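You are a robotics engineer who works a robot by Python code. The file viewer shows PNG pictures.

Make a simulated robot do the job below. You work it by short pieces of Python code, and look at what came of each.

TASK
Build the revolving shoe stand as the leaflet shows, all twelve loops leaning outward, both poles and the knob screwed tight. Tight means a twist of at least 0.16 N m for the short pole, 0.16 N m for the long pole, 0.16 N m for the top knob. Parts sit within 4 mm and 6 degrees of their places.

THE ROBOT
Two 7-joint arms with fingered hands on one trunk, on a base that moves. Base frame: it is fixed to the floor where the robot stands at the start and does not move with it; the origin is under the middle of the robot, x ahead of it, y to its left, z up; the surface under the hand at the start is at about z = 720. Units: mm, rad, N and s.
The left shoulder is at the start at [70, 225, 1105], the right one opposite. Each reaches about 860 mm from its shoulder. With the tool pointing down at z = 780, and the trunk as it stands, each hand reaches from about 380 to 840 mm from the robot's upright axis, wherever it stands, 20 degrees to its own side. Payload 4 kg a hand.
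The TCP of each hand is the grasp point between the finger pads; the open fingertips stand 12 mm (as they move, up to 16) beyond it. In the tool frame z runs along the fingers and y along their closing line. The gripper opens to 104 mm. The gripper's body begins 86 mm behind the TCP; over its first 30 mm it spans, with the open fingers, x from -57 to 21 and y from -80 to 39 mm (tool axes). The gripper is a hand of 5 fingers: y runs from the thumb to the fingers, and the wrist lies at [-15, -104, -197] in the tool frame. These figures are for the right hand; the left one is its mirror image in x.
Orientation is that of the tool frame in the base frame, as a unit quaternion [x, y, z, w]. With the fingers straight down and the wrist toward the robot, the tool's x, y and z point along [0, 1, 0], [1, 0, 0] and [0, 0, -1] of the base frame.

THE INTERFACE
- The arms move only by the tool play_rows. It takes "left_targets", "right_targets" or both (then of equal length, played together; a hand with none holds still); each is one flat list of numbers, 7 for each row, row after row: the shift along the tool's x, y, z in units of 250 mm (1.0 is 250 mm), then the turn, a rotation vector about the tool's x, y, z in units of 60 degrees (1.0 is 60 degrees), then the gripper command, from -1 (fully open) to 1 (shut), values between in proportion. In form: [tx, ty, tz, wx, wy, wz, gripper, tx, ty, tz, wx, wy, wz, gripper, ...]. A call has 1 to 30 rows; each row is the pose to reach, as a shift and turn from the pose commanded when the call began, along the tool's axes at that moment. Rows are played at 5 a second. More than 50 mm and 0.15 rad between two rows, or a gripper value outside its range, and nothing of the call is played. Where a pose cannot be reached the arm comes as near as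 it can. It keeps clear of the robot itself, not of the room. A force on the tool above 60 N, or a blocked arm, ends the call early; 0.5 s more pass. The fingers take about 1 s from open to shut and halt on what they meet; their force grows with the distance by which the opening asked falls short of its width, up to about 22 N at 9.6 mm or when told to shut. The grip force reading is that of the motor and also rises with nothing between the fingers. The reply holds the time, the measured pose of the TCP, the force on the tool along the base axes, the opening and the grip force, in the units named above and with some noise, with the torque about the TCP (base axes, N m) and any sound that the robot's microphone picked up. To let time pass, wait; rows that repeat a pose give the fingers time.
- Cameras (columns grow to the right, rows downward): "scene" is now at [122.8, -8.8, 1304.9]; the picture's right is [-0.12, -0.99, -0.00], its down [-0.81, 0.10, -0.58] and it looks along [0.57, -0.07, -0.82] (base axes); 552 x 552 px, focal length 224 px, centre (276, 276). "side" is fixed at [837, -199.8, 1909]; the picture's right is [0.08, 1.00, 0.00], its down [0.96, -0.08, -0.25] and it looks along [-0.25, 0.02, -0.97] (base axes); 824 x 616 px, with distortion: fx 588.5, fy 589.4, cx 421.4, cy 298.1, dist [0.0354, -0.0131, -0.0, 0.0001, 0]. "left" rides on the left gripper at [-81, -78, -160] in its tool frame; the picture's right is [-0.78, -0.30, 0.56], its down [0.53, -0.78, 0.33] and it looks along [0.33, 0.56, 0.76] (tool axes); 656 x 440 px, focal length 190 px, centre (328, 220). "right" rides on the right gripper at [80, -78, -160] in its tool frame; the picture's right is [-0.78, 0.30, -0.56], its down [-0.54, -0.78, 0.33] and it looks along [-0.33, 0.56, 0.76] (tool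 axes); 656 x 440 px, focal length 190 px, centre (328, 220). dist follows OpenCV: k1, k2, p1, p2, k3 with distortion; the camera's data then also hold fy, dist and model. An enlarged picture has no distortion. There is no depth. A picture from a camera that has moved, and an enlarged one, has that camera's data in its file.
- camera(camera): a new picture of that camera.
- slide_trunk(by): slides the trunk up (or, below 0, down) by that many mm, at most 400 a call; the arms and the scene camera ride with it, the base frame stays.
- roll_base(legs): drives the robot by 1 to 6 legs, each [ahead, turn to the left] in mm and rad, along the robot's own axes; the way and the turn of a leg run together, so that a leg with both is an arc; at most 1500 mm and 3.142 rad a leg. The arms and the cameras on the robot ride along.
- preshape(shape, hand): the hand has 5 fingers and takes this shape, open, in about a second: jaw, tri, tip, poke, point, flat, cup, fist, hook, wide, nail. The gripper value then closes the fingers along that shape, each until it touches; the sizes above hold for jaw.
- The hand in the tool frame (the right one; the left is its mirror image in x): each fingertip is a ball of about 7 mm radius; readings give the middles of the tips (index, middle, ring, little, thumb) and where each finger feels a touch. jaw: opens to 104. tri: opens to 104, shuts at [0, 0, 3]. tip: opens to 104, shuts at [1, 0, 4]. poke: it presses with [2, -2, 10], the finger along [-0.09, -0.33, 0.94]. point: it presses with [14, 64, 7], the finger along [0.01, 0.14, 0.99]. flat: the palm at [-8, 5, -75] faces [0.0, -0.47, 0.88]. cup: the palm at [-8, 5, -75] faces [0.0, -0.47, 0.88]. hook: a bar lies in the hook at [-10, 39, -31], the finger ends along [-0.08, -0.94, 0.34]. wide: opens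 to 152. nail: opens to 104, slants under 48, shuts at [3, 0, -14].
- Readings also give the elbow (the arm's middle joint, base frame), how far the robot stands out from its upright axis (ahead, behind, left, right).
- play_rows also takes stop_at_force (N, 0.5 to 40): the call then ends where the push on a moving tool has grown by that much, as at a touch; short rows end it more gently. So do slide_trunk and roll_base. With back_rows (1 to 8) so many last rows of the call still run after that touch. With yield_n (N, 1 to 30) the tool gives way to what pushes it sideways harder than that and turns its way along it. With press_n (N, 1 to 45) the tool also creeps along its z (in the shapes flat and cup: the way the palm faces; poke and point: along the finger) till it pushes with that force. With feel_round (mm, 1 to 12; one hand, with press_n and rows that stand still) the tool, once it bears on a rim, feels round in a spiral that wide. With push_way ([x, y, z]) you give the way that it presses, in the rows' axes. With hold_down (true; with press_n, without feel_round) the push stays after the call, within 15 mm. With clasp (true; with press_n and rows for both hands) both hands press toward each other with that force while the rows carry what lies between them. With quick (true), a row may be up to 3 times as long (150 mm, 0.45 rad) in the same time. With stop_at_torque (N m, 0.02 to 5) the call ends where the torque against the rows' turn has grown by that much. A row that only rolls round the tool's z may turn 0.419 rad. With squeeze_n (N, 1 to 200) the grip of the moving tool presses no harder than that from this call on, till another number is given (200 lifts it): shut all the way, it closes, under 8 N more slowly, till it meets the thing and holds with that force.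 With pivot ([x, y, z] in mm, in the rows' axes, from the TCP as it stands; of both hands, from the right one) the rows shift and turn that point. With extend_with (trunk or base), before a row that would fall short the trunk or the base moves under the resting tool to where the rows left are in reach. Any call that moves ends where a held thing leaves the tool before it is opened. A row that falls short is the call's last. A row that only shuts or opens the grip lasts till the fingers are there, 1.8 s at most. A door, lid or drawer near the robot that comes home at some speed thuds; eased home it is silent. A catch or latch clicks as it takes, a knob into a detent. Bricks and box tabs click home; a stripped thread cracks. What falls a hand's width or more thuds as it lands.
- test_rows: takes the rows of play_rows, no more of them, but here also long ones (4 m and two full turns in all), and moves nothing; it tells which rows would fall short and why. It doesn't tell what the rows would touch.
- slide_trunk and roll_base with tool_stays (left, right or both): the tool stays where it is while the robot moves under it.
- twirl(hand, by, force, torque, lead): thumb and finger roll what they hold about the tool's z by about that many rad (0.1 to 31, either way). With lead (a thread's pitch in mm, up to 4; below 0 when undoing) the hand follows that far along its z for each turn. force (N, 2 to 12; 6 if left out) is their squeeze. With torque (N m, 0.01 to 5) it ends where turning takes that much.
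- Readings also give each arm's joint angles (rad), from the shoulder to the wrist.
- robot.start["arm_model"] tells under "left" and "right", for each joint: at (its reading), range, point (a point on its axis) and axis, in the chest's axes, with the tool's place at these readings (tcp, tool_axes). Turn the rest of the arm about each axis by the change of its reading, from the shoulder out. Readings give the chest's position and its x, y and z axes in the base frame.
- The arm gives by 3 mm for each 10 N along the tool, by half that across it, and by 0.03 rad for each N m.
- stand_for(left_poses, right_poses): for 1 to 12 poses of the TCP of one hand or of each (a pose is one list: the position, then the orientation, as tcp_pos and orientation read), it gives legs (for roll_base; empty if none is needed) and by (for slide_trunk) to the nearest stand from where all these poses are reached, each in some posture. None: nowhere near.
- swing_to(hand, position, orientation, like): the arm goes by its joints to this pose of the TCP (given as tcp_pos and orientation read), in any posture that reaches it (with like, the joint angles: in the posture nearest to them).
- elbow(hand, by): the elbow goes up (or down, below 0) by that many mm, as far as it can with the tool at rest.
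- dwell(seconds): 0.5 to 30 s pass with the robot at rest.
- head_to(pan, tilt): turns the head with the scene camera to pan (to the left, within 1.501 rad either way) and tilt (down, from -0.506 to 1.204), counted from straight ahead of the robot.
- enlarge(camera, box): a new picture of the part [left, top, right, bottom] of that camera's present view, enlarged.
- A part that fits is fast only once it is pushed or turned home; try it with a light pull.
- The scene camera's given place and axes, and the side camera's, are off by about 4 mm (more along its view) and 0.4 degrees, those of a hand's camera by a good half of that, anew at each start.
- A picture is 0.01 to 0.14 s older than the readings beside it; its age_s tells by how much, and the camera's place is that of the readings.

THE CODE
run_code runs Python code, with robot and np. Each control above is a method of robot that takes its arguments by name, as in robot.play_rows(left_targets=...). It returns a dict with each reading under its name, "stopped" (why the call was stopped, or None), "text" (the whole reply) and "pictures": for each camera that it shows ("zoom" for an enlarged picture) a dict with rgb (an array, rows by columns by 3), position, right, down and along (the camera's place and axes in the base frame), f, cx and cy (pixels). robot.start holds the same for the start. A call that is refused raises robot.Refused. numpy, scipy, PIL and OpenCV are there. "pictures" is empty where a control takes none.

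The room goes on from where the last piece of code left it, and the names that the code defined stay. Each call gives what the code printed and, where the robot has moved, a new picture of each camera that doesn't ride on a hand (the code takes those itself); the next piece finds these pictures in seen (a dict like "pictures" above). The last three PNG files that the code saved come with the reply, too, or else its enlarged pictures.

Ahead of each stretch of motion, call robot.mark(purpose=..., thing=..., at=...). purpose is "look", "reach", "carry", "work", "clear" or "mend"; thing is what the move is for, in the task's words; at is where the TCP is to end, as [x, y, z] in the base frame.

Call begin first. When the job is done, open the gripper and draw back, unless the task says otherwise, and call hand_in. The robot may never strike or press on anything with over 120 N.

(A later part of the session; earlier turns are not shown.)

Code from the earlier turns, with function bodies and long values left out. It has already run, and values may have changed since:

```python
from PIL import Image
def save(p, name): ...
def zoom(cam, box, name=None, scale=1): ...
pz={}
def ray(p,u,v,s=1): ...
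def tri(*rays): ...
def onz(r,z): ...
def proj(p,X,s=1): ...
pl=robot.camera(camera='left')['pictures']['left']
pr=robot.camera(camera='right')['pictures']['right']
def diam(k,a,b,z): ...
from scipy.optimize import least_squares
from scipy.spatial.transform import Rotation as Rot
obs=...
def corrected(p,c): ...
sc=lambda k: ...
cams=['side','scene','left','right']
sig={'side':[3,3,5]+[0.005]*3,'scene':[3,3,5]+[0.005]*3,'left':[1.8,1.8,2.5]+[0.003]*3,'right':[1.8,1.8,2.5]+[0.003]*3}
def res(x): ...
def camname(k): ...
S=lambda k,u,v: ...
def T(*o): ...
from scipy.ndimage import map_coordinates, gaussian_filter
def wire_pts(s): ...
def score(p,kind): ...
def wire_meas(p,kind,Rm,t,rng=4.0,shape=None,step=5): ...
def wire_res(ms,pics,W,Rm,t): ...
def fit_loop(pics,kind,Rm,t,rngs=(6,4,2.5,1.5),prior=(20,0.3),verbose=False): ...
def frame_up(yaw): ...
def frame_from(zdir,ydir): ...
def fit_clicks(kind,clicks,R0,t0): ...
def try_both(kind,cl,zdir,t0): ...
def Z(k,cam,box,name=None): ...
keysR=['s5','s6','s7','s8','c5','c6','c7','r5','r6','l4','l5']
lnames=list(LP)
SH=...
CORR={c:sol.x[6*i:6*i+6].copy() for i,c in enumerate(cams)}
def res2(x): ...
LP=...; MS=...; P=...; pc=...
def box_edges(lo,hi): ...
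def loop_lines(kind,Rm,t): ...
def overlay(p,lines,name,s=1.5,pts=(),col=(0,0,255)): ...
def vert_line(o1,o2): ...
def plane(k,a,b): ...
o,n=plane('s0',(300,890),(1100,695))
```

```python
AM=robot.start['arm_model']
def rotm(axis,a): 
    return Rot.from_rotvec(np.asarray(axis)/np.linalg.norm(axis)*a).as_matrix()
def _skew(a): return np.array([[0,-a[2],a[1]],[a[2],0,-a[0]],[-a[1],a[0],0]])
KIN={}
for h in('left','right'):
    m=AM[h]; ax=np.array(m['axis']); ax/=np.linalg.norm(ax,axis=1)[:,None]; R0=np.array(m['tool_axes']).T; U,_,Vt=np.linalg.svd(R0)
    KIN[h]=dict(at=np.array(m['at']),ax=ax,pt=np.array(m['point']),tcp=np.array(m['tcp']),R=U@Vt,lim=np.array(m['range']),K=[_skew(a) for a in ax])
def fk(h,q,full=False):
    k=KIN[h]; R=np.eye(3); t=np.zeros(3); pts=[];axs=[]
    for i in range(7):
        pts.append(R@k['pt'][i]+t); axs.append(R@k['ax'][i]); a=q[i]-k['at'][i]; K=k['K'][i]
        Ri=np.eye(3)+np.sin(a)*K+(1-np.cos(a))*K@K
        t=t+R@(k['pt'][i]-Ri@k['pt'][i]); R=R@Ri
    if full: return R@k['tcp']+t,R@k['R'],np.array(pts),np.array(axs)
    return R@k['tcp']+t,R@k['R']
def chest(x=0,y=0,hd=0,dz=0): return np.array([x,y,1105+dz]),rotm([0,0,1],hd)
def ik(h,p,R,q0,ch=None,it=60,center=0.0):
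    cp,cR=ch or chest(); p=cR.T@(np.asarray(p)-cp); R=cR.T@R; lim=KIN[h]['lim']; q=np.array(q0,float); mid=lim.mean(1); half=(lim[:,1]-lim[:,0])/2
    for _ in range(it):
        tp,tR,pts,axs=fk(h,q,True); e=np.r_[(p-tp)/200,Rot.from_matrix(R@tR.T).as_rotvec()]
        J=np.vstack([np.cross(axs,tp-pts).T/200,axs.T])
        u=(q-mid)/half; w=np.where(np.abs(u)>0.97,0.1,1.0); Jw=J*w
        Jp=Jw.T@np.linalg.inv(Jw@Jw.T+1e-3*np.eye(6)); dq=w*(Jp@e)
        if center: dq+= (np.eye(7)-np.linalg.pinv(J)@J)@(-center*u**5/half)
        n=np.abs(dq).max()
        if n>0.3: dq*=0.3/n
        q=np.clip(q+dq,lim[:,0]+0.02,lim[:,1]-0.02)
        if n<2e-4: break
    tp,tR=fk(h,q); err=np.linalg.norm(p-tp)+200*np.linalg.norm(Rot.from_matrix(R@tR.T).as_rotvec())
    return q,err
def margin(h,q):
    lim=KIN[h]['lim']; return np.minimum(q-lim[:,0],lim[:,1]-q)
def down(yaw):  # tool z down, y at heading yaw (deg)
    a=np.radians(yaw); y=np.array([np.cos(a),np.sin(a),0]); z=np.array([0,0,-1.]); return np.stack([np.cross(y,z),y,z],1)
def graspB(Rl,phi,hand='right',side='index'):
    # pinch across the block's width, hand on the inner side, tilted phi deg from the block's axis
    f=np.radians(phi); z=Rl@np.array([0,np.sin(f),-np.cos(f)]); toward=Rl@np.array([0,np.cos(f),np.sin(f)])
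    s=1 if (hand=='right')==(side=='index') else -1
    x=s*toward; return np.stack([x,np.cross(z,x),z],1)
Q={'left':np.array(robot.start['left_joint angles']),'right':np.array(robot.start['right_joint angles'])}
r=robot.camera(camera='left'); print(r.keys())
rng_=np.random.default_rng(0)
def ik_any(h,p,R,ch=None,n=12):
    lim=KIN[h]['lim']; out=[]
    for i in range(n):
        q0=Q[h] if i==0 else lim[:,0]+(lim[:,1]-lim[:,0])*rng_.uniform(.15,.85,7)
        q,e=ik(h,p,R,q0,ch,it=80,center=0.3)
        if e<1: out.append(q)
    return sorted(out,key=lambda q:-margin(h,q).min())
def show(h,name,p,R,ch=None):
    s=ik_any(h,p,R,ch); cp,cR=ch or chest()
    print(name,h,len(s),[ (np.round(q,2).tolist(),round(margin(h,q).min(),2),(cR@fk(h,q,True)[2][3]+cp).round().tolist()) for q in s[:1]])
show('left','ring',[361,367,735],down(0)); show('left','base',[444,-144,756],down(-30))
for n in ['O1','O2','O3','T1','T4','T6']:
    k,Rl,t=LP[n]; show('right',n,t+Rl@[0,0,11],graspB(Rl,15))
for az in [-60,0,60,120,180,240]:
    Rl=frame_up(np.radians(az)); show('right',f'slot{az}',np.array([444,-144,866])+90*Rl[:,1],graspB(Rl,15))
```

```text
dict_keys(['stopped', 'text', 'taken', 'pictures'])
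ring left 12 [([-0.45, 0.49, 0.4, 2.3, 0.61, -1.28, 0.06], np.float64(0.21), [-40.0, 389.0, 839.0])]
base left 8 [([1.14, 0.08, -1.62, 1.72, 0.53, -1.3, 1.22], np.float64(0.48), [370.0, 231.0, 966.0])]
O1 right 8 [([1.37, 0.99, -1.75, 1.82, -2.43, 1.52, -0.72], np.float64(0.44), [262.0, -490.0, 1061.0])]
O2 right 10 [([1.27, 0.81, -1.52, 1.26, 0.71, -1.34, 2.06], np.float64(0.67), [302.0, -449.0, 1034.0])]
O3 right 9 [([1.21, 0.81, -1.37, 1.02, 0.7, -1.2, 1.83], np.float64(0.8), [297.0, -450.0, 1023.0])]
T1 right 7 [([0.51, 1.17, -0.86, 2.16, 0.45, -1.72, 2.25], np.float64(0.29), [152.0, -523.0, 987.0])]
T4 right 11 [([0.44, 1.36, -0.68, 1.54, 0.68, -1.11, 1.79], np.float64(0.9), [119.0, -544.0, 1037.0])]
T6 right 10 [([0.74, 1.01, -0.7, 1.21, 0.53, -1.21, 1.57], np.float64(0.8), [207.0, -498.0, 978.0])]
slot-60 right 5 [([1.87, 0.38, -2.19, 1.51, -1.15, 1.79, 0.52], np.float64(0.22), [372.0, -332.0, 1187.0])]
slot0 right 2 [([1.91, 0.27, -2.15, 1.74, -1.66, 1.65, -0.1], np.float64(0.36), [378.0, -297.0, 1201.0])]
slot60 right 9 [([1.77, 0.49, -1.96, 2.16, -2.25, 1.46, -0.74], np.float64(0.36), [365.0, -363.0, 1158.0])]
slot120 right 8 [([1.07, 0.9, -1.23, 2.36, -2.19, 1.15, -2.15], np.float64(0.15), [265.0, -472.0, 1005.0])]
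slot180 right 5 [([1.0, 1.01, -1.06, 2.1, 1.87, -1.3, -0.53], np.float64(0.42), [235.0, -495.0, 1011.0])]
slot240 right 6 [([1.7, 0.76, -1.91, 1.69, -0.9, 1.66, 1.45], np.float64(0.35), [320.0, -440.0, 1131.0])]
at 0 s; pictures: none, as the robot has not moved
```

```python
from scipy.interpolate import CubicSpline, PchipInterpolator
from scipy.spatial.transform import Slerp
ST={'r':robot.start}; LOG=[]; GRIP={'left':-1.0,'right':-1.0}
def camR(p):
    R=np.stack([p['right'],p['down'],p['along']],1).astype(float);U,_,Vt=np.linalg.svd(R);return U@Vt
cR0=np.array(robot.start['chest axes']).T
MOUNT={}
for h,off in(('left',[-81,-78,-160]),('right',[80,-78,-160])):
    p=robot.start['pictures'][h]; Rt=cR0@KIN[h]['R']; MOUNT[h]=[np.array(off,float),Rt.T@camR(p)]
def pose_from(p,h):
    R=camR(p)@MOUNT[h][1].T; return np.array(p['position'])-R@MOUNT[h][0],R
def pose(h):
    return pose_from(robot.camera(camera=h)['pictures'][h],h)
def g_of(w): return float(np.clip(1-2*w/104,-1,1))
def upd(r,show=True,hands=None):
    ST['r']=r; LOG.append({k:v for k,v in r.items() if k!='pictures'})
    for h in('left','right'):
        if h+'_joint angles' in r: Q[h]=np.array(r[h+'_joint angles'])
    if show:
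        print('t',r.get('clock'),'stopped:',r['stopped'])
        std=('clock','trunk','robot x','stands','chest','head pan')
        for ln in r['text'].split('\n'):
            if ln.startswith(std): continue
            o=[h for h in('left','right') if ln.startswith(h+'_')]
            if o and (hands and o[0] not in hands or any(s in ln for s in('_elbow','_shape','_orientation'))): continue
            print('  ',ln)
    return r
def rows_for(p0,R0,seq):
    out=[]
    for p,R,g in seq: out+=list(R0.T@(np.asarray(p)-p0)/250)+list(Rot.from_matrix(R0.T@R).as_rotvec()/(np.pi/3))+[float(g)]
    return [float(x) for x in out]
def path(p0,R0,g0,wps,step=42,rstep=0.135,ease=(2,3),blend=35):
    # wps: (p,R,g); None keeps the last. Corners are rounded; the rows ease in and out.
    Ps=[np.array(p0,float)];Rs=[R0];Gs=[g0]
    for p,R,g in wps:
        Ps.append(Ps[-1] if p is None else np.array(p,float)); Rs.append(Rs[-1] if R is None else R); Gs.append(Gs[-1] if g is None else g)
    d=[max(np.linalg.norm(Ps[i+1]-Ps[i])/step,np.linalg.norm(Rot.from_matrix(Rs[i].T@Rs[i+1]).as_rotvec())/rstep,1e-3) for i in range(len(Ps)-1)]
    s=np.r_[0,np.cumsum(d)]; sl=Slerp(s,Rot.from_matrix(np.array(Rs))); Ps=np.array(Ps)
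    lin=lambda u:np.array([np.interp(u,s,Ps[:,i]) for i in range(3)]).T
    a=[(i+1)/(ease[0]+1) for i in range(ease[0])]; b=[((i+1)/(ease[1]+1))**1.3 for i in range(ease[1])][::-1]
    nmid=max(0,int(np.ceil(s[-1]-sum(a)-sum(b)))); inc=np.array(a+[1]*nmid+b)
    while len(inc)>2 and inc.sum()-inc.max()>s[-1]*1.0 and nmid==0: inc=np.delete(inc,inc.argmax())
    u=np.cumsum(inc)/inc.sum()*s[-1]; u[-1]=s[-1]; seq=[]
    for ui in u:
        w=min(blend/step,ui,s[-1]-ui); uu=np.clip(ui+np.linspace(-w,w,9),0,s[-1])
        seq.append((lin(uu).mean(0),sl(uu).mean().as_matrix(),float(np.interp(ui,s,Gs))))
    return seq
def cur_chest():
    r=ST['r']; return np.array(r['chest position']),np.array(r['chest axes']).T
def sim(h,seq,q0=None,ch=None,center=0.1):
    q=Q[h] if q0 is None else q0; ch=ch or cur_chest(); qs=[];es=[]
    for p,R,g in seq:
        q,e=ik(h,p,R,q,ch,it=25,center=center); qs.append(q); es.append(e)
    return np.array(qs),np.array(es)
def play(h,seq,start=None,show=True,test=True,**kw):
    p0,R0=start or pose(h); r=None
    while seq:
        n=len(seq) if len(seq)<=30 else min(30,int(np.ceil(len(seq)/np.ceil(len(seq)/30))))
        part,seq=seq[:n],seq[n:]; rows=rows_for(p0,R0,part)
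        if test:
            t=robot.test_rows(**{h+'_targets':rows})['text']
            if 'short' in t and not TESTOK(t): print('TEST:',t); raise RuntimeError('rows fall short')
        r=upd(robot.play_rows(**{h+'_targets':rows},**kw),show and not seq,[h]); GRIP[h]=part[-1][2]
        if r['stopped']:
            if seq: upd(r,True,[h])
            break
        p0,R0=part[-1][:2]
    return r
def TESTOK(t): return False
def go(h,wps,show=True,test=True,pathkw={},**kw):
    p0,R0=pose(h); return play(h,path(p0,R0,GRIP[h],wps,**pathkw),(p0,R0),show,test,**kw)
print(pose('left'),pose('right'))
# heights
def circle(c,r,n=48): 
    a=np.linspace(0,2*np.pi,n+1); X=np.stack([c[0]+r*np.cos(a),c[1]+r*np.sin(a),np.full(n+1,c[2])],1); return [(X[i],X[i+1]) for i in range(n)]
rg=P['ring']; st=P['stud']
overlay(pc['c3'],circle(rg,28)+circle(rg,18.5)+circle(rg-[0,0,18],28)+circle(P['Bhub'],21)+circle(P['Bhub']-[0,0,25],21),'a.png',2)
overlay(pc['c1'],circle(st,4.6)+circle(st-[0,0,16],5)+circle(st-[0,0,16],17.7)+circle(st-[0,0,36],17.7)+circle(st-[0,0,36],125)+circle(st-[0,0,54],130),'b.png',2)
p0,R0=pose('left'); seq=path(p0,R0,-1,[([520,150,1010],down(0),None),([380,350,880],down(10),None),([361,367,790],down(10),g_of(76))])
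print(len(seq),robot.test_rows(left_targets=rows_for(p0,R0,seq))['text']); qs,es=sim('left',seq); print(np.round(qs[::3],2).tolist(),es)
```

```text
(array([ 590.3,  -74.2, 1052.5]), array([[-0.,  1.,  0.],
       [ 1., -0.,  0.],
       [ 0.,  0., -1.]])) (array([ 368.6, -488.2, 1022.8]), array([[-0.,  1., -0.],
       [ 1.,  0.,  0.],
       [ 0., -0., -1.]]))
18 every row is in reach
left fingertips at the last pose, as now bent (base frame): [[419.0, 372.0, 787.0], [417.0, 388.0, 786.0], [415.0, 405.0, 790.0], [410.0, 420.0, 809.0], [303.0, 357.0, 788.0]]
[[1.94, 0.12, -1.62, 1.41, -1.83, 1.45, -1.83], [2.01, 0.43, -1.72, 1.77, -1.81, 1.38, -1.77], [2.0, 0.8, -1.74, 2.07, -1.87, 1.36, -1.83], [1.87, 1.16, -1.73, 2.34, -2.02, 1.38, -1.84], [1.61, 1.58, -1.66, 2.49, -2.2, 1.25, -1.97], [1.24, 1.72, -1.7, 2.46, -2.55, 0.96, -1.87]] [0.  0.  0.  0.  0.  0.  0.  0.  0.  0.  0.  0.  0.  5.2 0.  0.  0.  0. ]
at 0 s; pictures: scene, side, a.png, b.png
```

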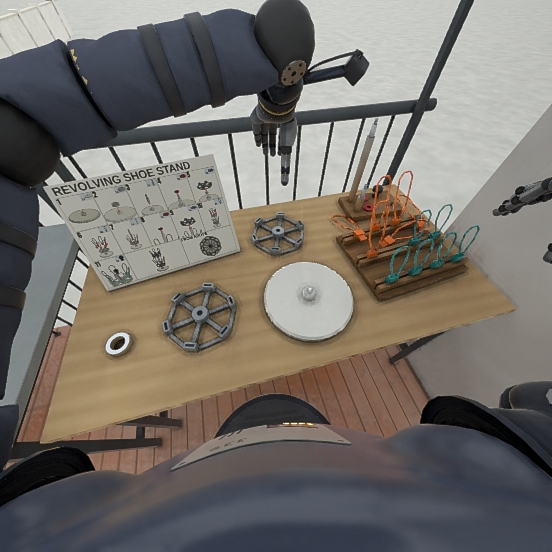

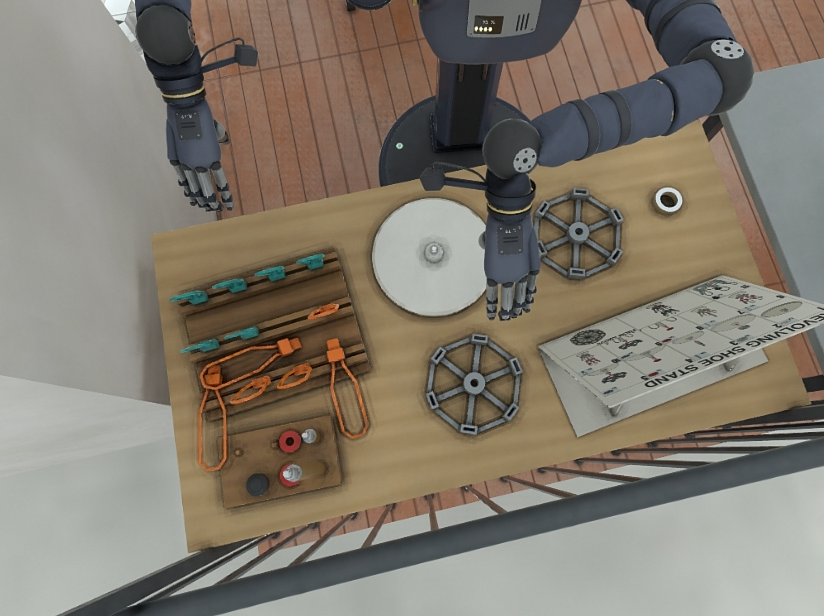

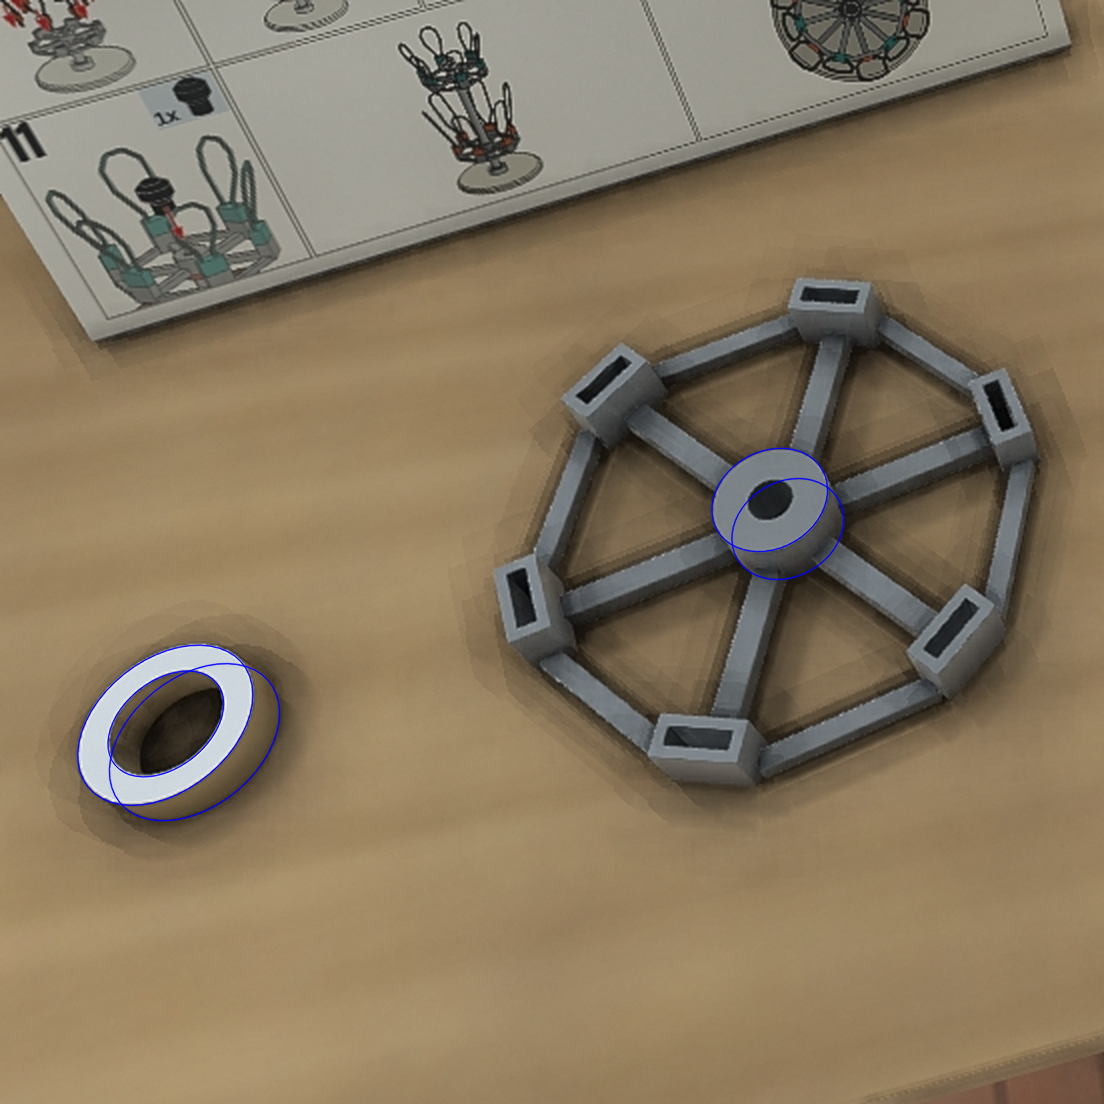

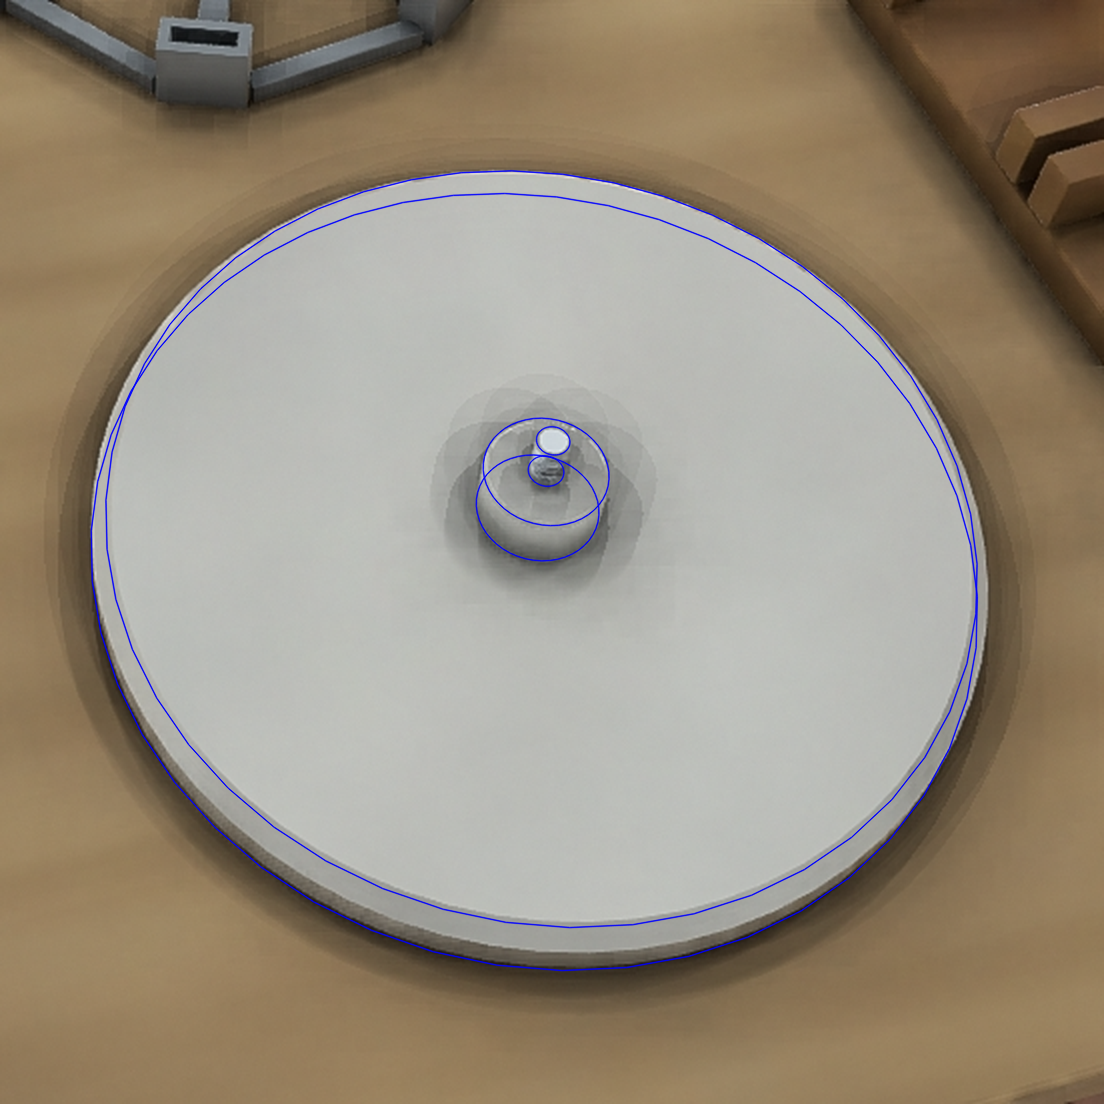

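```python
def TESTOK(t): return t.startswith('every row is in reach')
np.set_printoptions(precision=2, suppress=True, linewidth=170)
Rr=down(-30)
robot.mark(purpose='reach',thing='ring',at=[361,367,735])
upd(robot.preshape(shape='tri',hand='left'),True,['left'])
tgt=np.array([P['ring'][0],P['ring'][1],785])-Rr@[1.5,0,0]
r=go('left',[([470,170,960],down(-20),None),(tgt+[0,0,50],Rr,g_of(78)),(tgt,Rr,None)])
print(pose('left'),tgt)
def box_at(cam,X,half):
    p=corrected(robot.camera(camera=cam)['pictures'][cam],CORR[cam]); uv=proj(p,np.atleast_2d(X)); H,W=p['rgb'].shape[:2]
    c=(uv.min(0)+uv.max(0))/2; hw=max((uv[:,0].max()-uv[:,0].min())/2+half,((uv[:,1].max()-uv[:,1].min())/2+half)*W/H); hh=hw*H/W
    hw=min(hw,W/2);hh=min(hh,H/2); c=np.clip(c,[hw,hh],[W-hw,H-hh])
    return [int(round(v)) for v in (c[0]-hw,c[1]-hh,c[0]+hw,c[1]+hh)]
def look(k,X,half=20,name=None):
    cam=camname(k); return Z(k,cam,box_at(cam,X,half),name)
def tips(h):
    p,R=pose(h); return np.array(ST['r'][h+'_fingertips'])@R.T+p
tp=tips('left')
look('l10',np.r_[tp[[0,4]],[P['ring']]],25); overlay(pc['l10'],circle(P['ring'],28)+circle(P['ring'],18.5),'a.png',2,pts=tp)
look('c11',np.r_[tp[[0,4]],[P['ring']]],15); overlay(pc['c11'],circle(P['ring'],28)+circle(P['ring'],18.5),'b.png',2,pts=tp)
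look('s11',np.r_[tp[[0,4]],[P['ring']]],25); overlay(pc['s11'],circle(P['ring'],28)+circle(P['ring'],18.5),'c.png',1.5,pts=tp)
```

```text
t 0.9 stopped: None
   left_tcp_pos: [591.7, -74.5, 1051.4]
   left_contact_force: [-0.4, 1.0, 0.4]
   left_wrist_torque: [0.05, 0.0, 0.01]
   left_width: 101.8
   left_finger_force: 0.1
   left_fingertips: [[-8.9, 57.7, 2.8], [8.2, 59.2, 4.1], [25.1, -7.7, -49.8], [36.5, -7.4, -55.8], [0.0, -58.4, 1.6]]
   left_joint angles: [1.892, 0.08, -1.553, 1.356, -1.885, 1.494, -1.857]
t 7.5 stopped: None
   left_tcp_pos: [359.4, 365.9, 783.9]
   left_contact_force: [0.3, -0.8, -0.1]
   left_wrist_torque: [-0.01, -0.01, 0.01]
   left_width: 78.5
   left_finger_force: 0.1
   left_fingertips: [[-9.5, 45.7, 4.2], [8.5, 46.6, 3.1], [25.3, -7.9, -55.3], [35.9, -7.9, -62.3], [-0.1, -47.1, 2.6]]
   left_joint angles: [-0.115, 1.948, -0.649, 2.234, -2.271, 0.12, -2.525]
   left joints allow a turn about the tool's z of: [1.396, -6.109]
(array([359.99, 366.72, 783.42]), array([[ 0.5 ,  0.87, -0.01],
       [ 0.87, -0.5 ,  0.  ],
       [-0.  , -0.01, -1.  ]])) [360.1  365.47 785.  ]
at 8 s; pictures: scene, side, a.png, b.png, c.png
```

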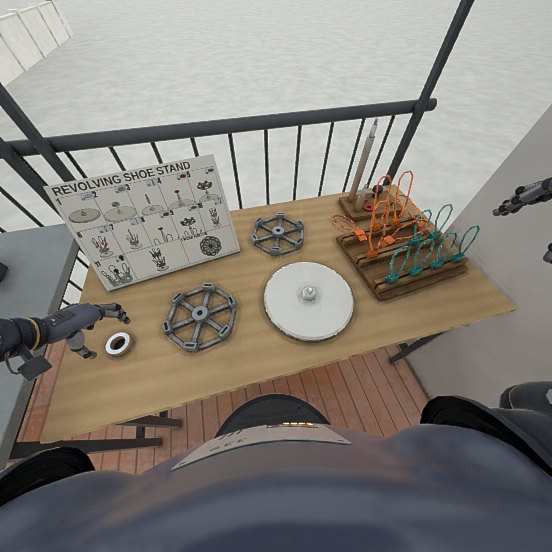

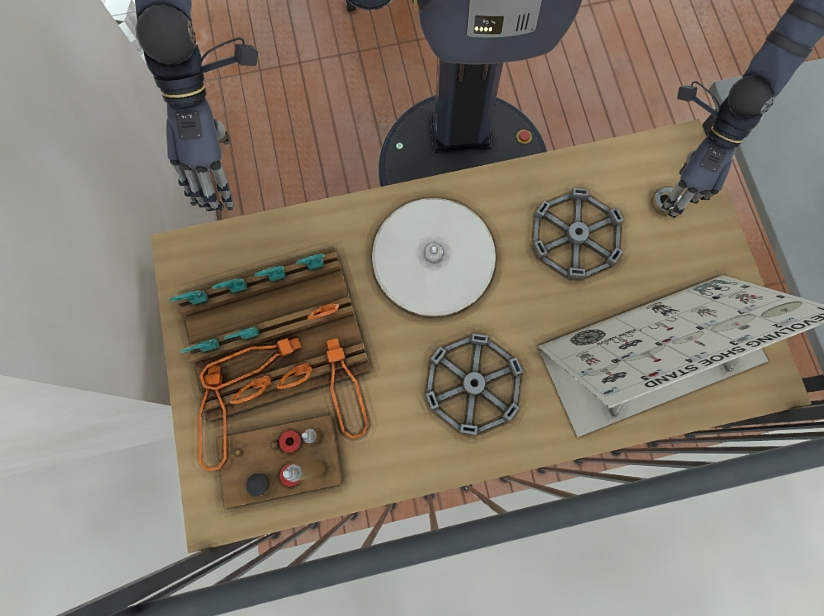

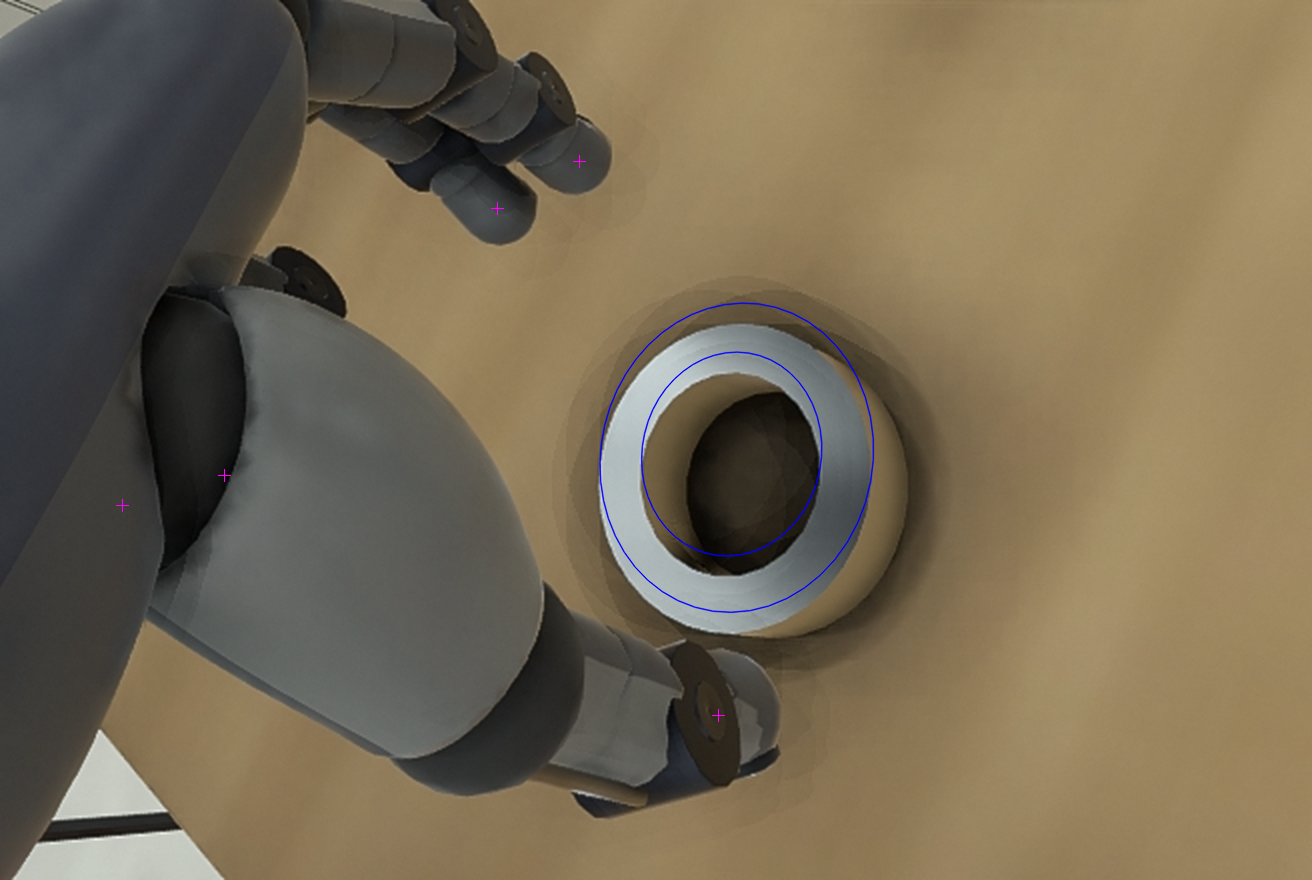

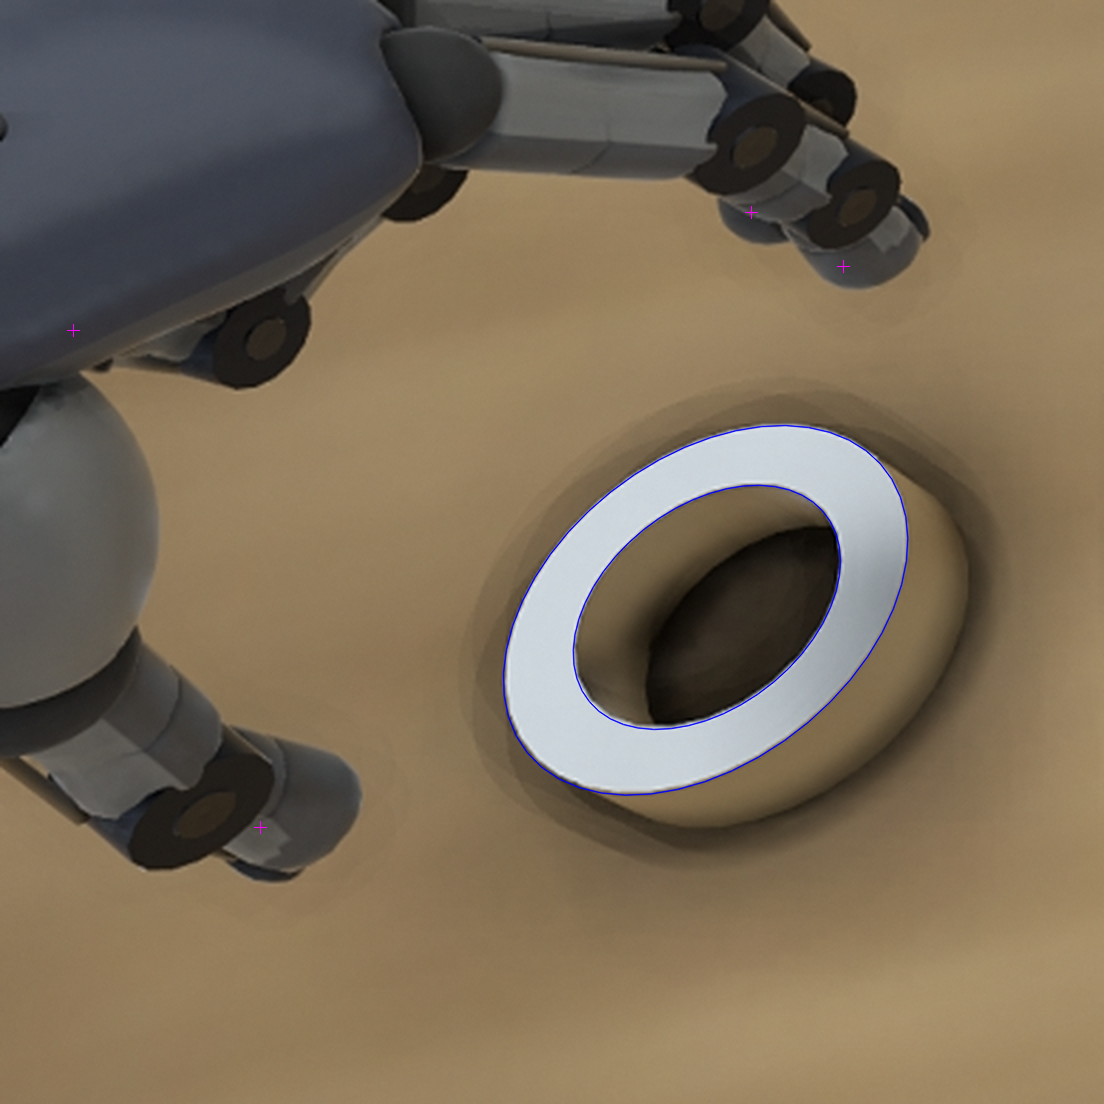

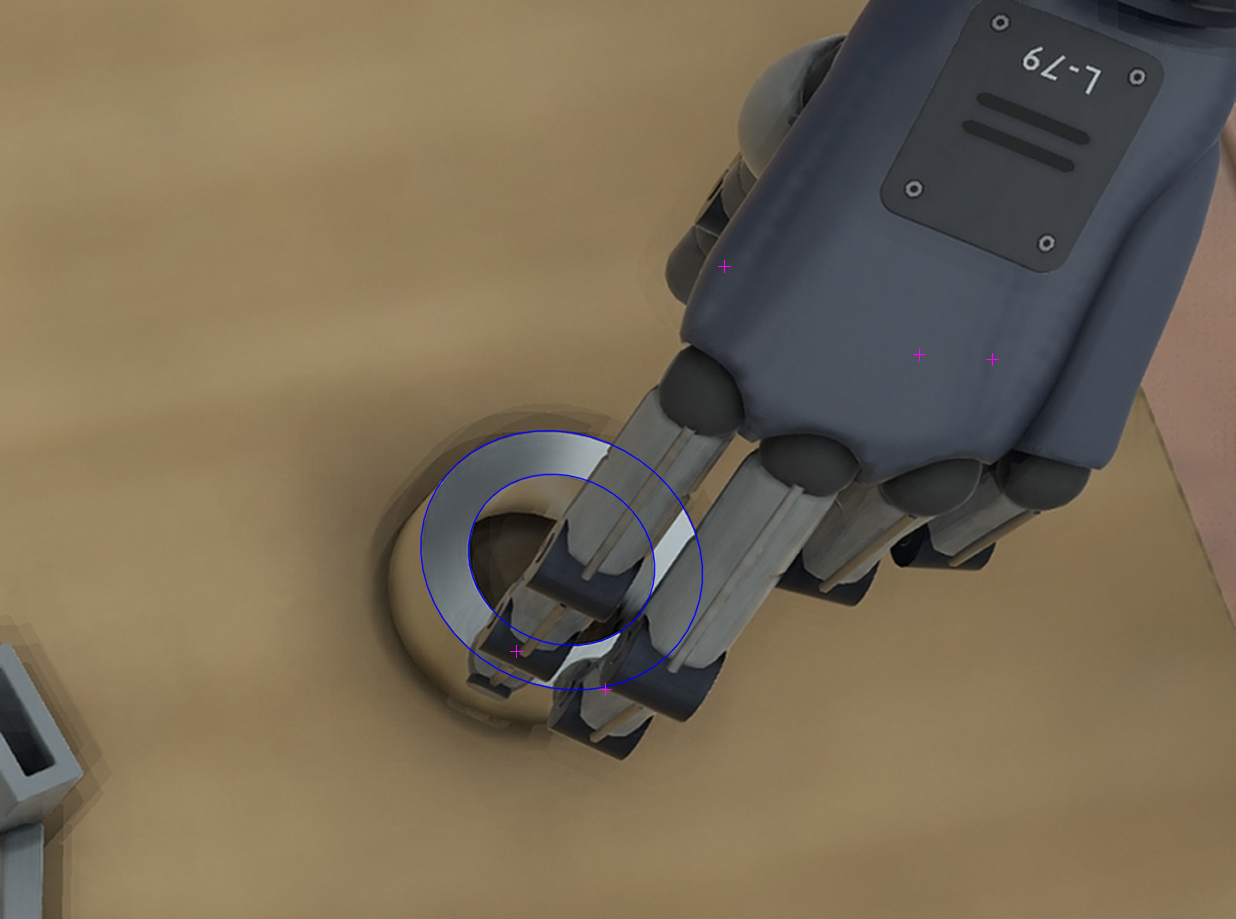

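```python
for i in range(2):
    for c in ['right','left','scene']:
        p=robot.camera(camera=c)['pictures'][c]; print(c,p['position'],np.round(p['along'],4).tolist())
def light(p): return {a:b for a,b in p.items() if a!='rgb' and not a.startswith('_')}
def edge_meas(p,pts,tans,rng=3.0,pol=0,minc=6):
    # pts: 3D points on an edge, tans: their tangents. Strongest colour step along the picture normal within rng mm.
    if '_g' not in p: p['_g']=gaussian_filter(p['rgb'].astype(float),(0.8,0.8,0))
    g=p['_g']; H,W=g.shape[:2]; out=[]
    for j,(X,tw) in enumerate(zip(pts,tans)):
        a=proj(p,X); tv=proj(p,X+tw*0.5)-a
        if np.linalg.norm(tv)<1e-6: continue
        tv/=np.linalg.norm(tv); nv=np.array([-tv[1],tv[0]]); vd=X-p['position']; vd/=np.linalg.norm(vd)
        sd=np.cross(vd,tw); sd/=np.linalg.norm(sd); ppm=abs((proj(p,X+sd)-a)@nv)
        ss=np.arange(-rng*ppm-1,rng*ppm+1.01,0.25); q=a[None]+nv[None]*ss[:,None]
        if q.min()<2 or q[:,0].max()>W-2 or q[:,1].max()>H-2: continue
        v=np.stack([np.mean([map_coordinates(g[...,c],[q[:,1]-.5+tv[1]*e,q[:,0]-.5+tv[0]*e],order=1) for e in(-1.5,0,1.5)],0) for c in range(3)],1)
        d=np.linalg.norm(v[4:]-v[:-4],axis=1); 
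        if len(d)<5: continue
        i=int(d.argmax())
        if d[i]<minc or i in(0,len(d)-1): continue
        out.append((j,a+nv*ss[i+2],nv,ppm))
    return out
def circ_pts(c,r,n=48,R=np.eye(3),arc=None):
    a=np.linspace(0,2*np.pi,n,endpoint=False) if arc is None else np.linspace(arc[0],arc[1],n)
    return c+(np.stack([r*np.cos(a),r*np.sin(a),0*a],1))@R.T,np.stack([-np.sin(a),np.cos(a),0*a],1)@R.T
def fit_rigid(pics,model,R0,t0,dof=(1,1,1,0,0,0),rngs=(4,2,1),prior=(10,0.2),minc=6):
    # model(p,R,t) -> local pts, tangents
    x=np.zeros(6); pr=np.r_[np.ones(3)*prior[0],np.ones(3)*prior[1]]*np.maximum(np.array(dof,float),1e-4)
    ps=lambda x:(Rot.from_rotvec(x[3:]).as_matrix()@R0,np.array(t0)+x[:3])
    for rng in rngs:
        R,t=ps(x); M=[]
        for p in pics:
            L,Tn=model(p,R,t); m=edge_meas(p,L@R.T+t,Tn@R.T,rng,minc=minc)
            if m: M.append((p,L[[a[0] for a in m]],np.array([a[1] for a in m]),np.array([a[2] for a in m]),np.array([a[3] for a in m])))
        def f(x):
            R,t=ps(x); return np.concatenate([((proj(p,L@R.T+t)-uv)*nv).sum(1)/ppm/0.2 for p,L,uv,nv,ppm in M]+[x/pr])
        s=least_squares(f,x,loss='cauchy',x_scale=[1,1,1,.01,.01,.01]); x=s.x
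    r=s.fun[:-6]*0.2
    return (*ps(x),dict(n=[len(m[1]) for m in M],inl=round(float((np.abs(r)<0.4).mean()),2),med=round(float(np.median(np.abs(r))),2)))
def rings_model(rz):
    def m(p,R,t):
        A=[circ_pts(np.array([0,0,z]),r) for r,z in rz]; return np.concatenate([a[0] for a in A]),np.concatenate([a[1] for a in A])
    return m
for k in ['l10','c11','s3']:
    R_,t_,info=fit_rigid([pc[k]],rings_model([(27.9,0),(18.4,0)]),np.eye(3),P['ring'],dof=(1,1,0,0,0,0),rngs=(6,3,1)); uv=proj(pc[k],t_,sc(k)); print(k,t_,uv,info)
    obs['ring']=[o for o in obs['ring'] if o[0]!=k]+[(k,*uv)]
pL,RL=pose('left'); tt=np.array(ST['r']['left_fingertips'])
TOOLOBS=[('l10',tp[0],577,158,5),('l10',tp[1],500,207,5),('c11',tp[0],860,245,8)]
keysCal=list(keysR); WMS={(k,n):m for n in lnames for k,m in zip(keysR,MS[n]) if m}
def bundle(nfev=15,verbose=True):
    global pc,P,LP
    names=list(obs); ln=sorted({n for k,n in WMS}); base=dict(LP0); used={k for k,n in WMS}|{o[0] for n in obs for o in obs[n]}|{o[0] for o in TOOLOBS}
    lp={k:light(pz[k]) for k in used}; W={k:wire_pts(SH[k]) for k in 'ot'}
    A={key:(np.array([W[base[key[1]][0]][x[0]]+(W[base[key[1]][0]][x[0]+1]-W[base[key[1]][0]][x[0]])*x[1] for x in m]),np.array([x[2] for x in m]),np.array([x[3] for x in m]),np.array([x[4] for x in m])) for key,m in WMS.items()}
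    def un(x):
        return {c:x[6*i:6*i+6] for i,c in enumerate(cams)},{n:(base[n][0],base[n][1]@Rot.from_rotvec(x[27+6*j:30+6*j]).as_matrix(),base[n][2]+x[24+6*j:27+6*j]) for j,n in enumerate(ln)},x[24+6*len(ln):].reshape(-1,3)
    def f(x):
        C,L,X=un(x); q={k:corrected(lp[k],C[camname(k)]) for k in used}; r=[]
        for (k,n),(pts,uv,nv,ppm) in A.items(): r.append(((proj(q[k],pts@L[n][1].T+L[n][2])-uv)*nv).sum(1)/ppm/0.8)
        for n in ln:
            if n[0]!='L': r.append(L[n][1][:2,2]/0.004)
        for n,Xn in zip(names,X):
            for k,u,v in obs[n]: r.append((proj(q[k],Xn,sc(k))-[u,v])/1.5)
        zs=np.array([X[names.index(n)][2] for n in names if n[0] in 'AB' and n[1].isdigit()]); r.append((zs-zs.mean())/0.3)
        for k,X_,u,v,sg in TOOLOBS: r.append((proj(q[k],X_,sc(k))-[u,v])/sg)
        for c in cams: r.append(C[c]/sig[c])
        return np.concatenate(r)
    x0=np.r_[np.concatenate([CORR[c] for c in cams]),np.zeros(6*len(ln)),np.array([P[n] for n in names]).ravel()]
    s=least_squares(f,x0,loss='soft_l1',x_scale='jac',max_nfev=nfev); C,L,X=un(s.x); CORR.update(C); LP0.update(L); old=P; P=dict(zip(names,X))
    for k in pz:
        keep={a:b for a,b in pc.get(k,{}).items() if a.startswith('_')}; pc[k]={**corrected(pz[k],CORR[camname(k)]),**keep}
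    if verbose:
        print('rms',np.sqrt((s.fun**2).mean()))
        for c in cams: print(c,CORR[c][:3],np.degrees(CORR[c][3:]))
        for n in ['ring','stud','Bhub','Ahub','shorttop','knobtop']: print(n,P[n],P[n]-old[n])
        sd=np.sqrt(np.diag(np.linalg.inv(s.jac.T@s.jac))); print('sd stud',sd[24+6*len(ln):][:3])
LP0=dict(LP); bundle()
overlay(pc['l10'],circle(P['ring'],28)+circle(P['ring'],18.5),'a.png',2,pts=tp)
overlay(pc['c11'],circle(P['ring'],28)+circle(P['ring'],18.5),'b.png',2,pts=tp)
```

```text
right [ 290.4 -407.9 1183.1] [0.5562, -0.3322, -0.7618]
left [252.8 335.1 943.9] [0.645, 0.0124, -0.7641]
scene [ 122.6   -8.2 1304.7] [0.5733, -0.0674, -0.8166]
right [ 290.4 -407.9 1183.1] [0.5562, -0.3322, -0.7618]
left [252.8 335.1 943.9] [0.645, 0.0124, -0.7641]
scene [ 122.6   -8.2 1304.7] [0.5733, -0.0674, -0.8166]
l10 [358.91 369.95 740.05] [726.38 471.87] {'n': [95], 'inl': 0.99, 'med': 0.18}
c11 [361.15 366.76 740.05] [708.5  603.09] {'n': [96], 'inl': 1.0, 'med': 0.05}
s3 [360.87 366.84 740.05] [1034.47  261.95] {'n': [96], 'inl': 1.0, 'med': 0.07}
rms 0.38417673871090685
side [ 0.12  3.8  -3.19] [ 0.02 -0.06 -0.2 ]
scene [ 1.3  -1.8   1.79] [ 0.12 -0.11 -0.23]
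left [-0.1   0.51  1.29] [-0.26 -0.01  0.06]
right [-2.57  0.63  0.27] [-0.03 -0.02  0.3 ]
ring [361.   370.77 737.04] [ 0.15  4.   -3.01]
stud [ 444.05 -142.19  775.09] [ 0.32  1.52 -2.72]
Bhub [419.56 166.54 745.98] [ 0.11  2.77 -2.71]
Ahub [717.86 -85.34 745.7 ] [ 1.08  1.85 -2.87]
shorttop [ 795.51 -401.42  853.47] [ 1.23  0.85 -2.7 ]
knobtop [ 872.32 -503.22  790.39] [ 1.39  0.66 -3.01]
sd stud [0.98 0.82 1.27]
at 8 s; pictures: a.png, b.png
```

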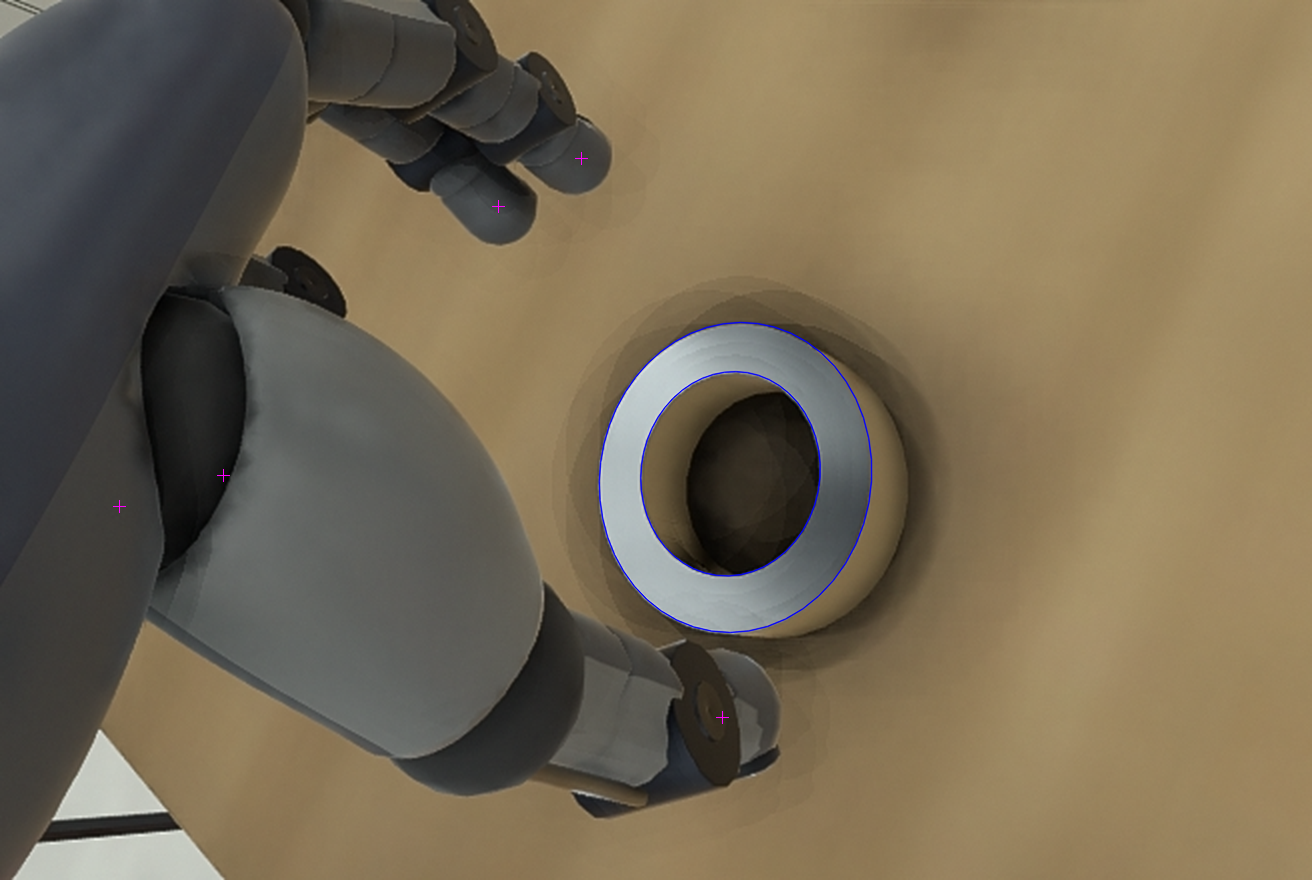

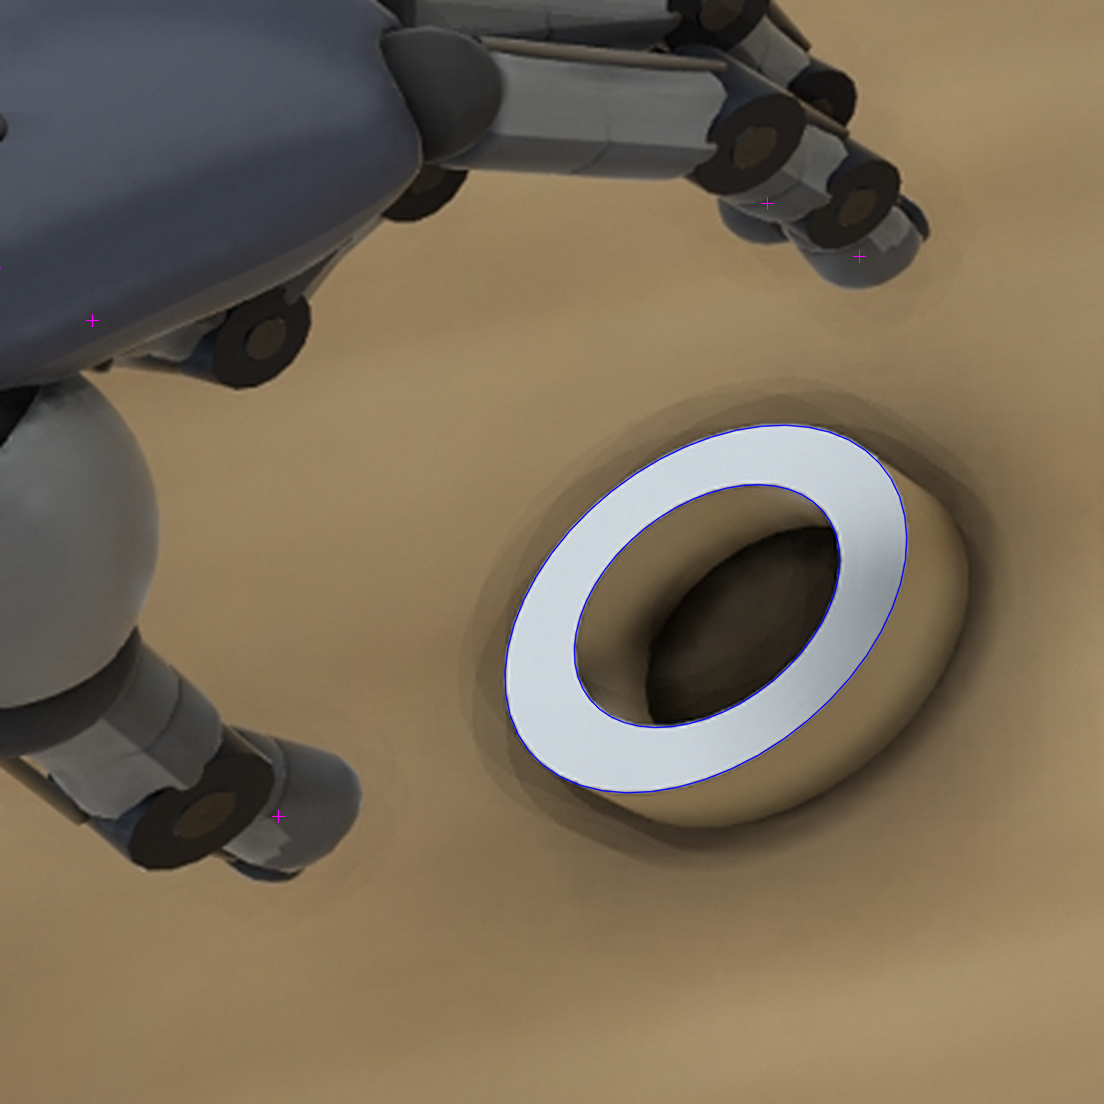

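```python
LP=dict(LP0)
def grip(h,g,n=1,show=True,**kw):
    GRIP[h]=g; return upd(robot.play_rows(**{h+'_targets':[0,0,0,0,0,0,float(g)]*n},**kw),show,[h])
tgt=np.array([P['ring'][0],P['ring'][1],734.0])
r=go('left',[(tgt+[0,0,25],Rr,g_of(74)),(tgt,Rr,None)],pathkw=dict(step=20,blend=10))
if not r['stopped']:
    r=grip('left',1,squeeze_n=12)
print(pose('left'))
```

```text
t 9.1 stopped: None
   left_tcp_pos: [360.5, 370.5, 735.1]
   left_contact_force: [-0.5, 0.3, 0.6]
   left_wrist_torque: [0.0, -0.05, 0.01]
   left_width: 76.0
   left_finger_force: 0.0
   left_fingertips: [[-9.3, 44.0, 3.9], [8.8, 43.7, 3.7], [25.3, -7.9, -55.3], [36.5, -7.5, -60.9], [-0.2, -44.7, 3.2]]
   left_joint angles: [-0.133, 1.763, -0.67, 2.143, -2.36, 0.171, -2.58]
   left joints allow a turn about the tool's z of: [1.396, 0.0]
t 10.8 stopped: None
   left_tcp_pos: [360.4, 370.3, 735.3]
   left_contact_force: [-0.6, -0.7, -0.6]
   left_mean force: [0.05, 0.07, 0.11]
   left_wrist_torque: [0.02, -0.01, 0.03]
   left_width: 46.1
   left_finger_force: 12.2
   left_fingertips: [[-7.8, 29.5, 4.3], [8.8, 27.3, 4.9], [25.2, -7.1, -56.5], [35.6, -8.1, -64.1], [0.4, -33.6, 3.6]]
   left_touch: [[-7.2, 23.6, 4.6], [8.6, 21.6, 3.8], -, -, [0.5, -28.8, 2.4]]
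   left_joint angles: [-0.131, 1.763, -0.672, 2.143, -2.36, 0.171, -2.578]
   left joints allow a turn about the tool's z of: [1.396, 0.0]
(array([359.68, 370.39, 734.68]), array([[ 0.5 ,  0.87,  0.  ],
       [ 0.87, -0.5 ,  0.  ],
       [ 0.  ,  0.  , -1.  ]]))
at 11 s; pictures: scene, side
```

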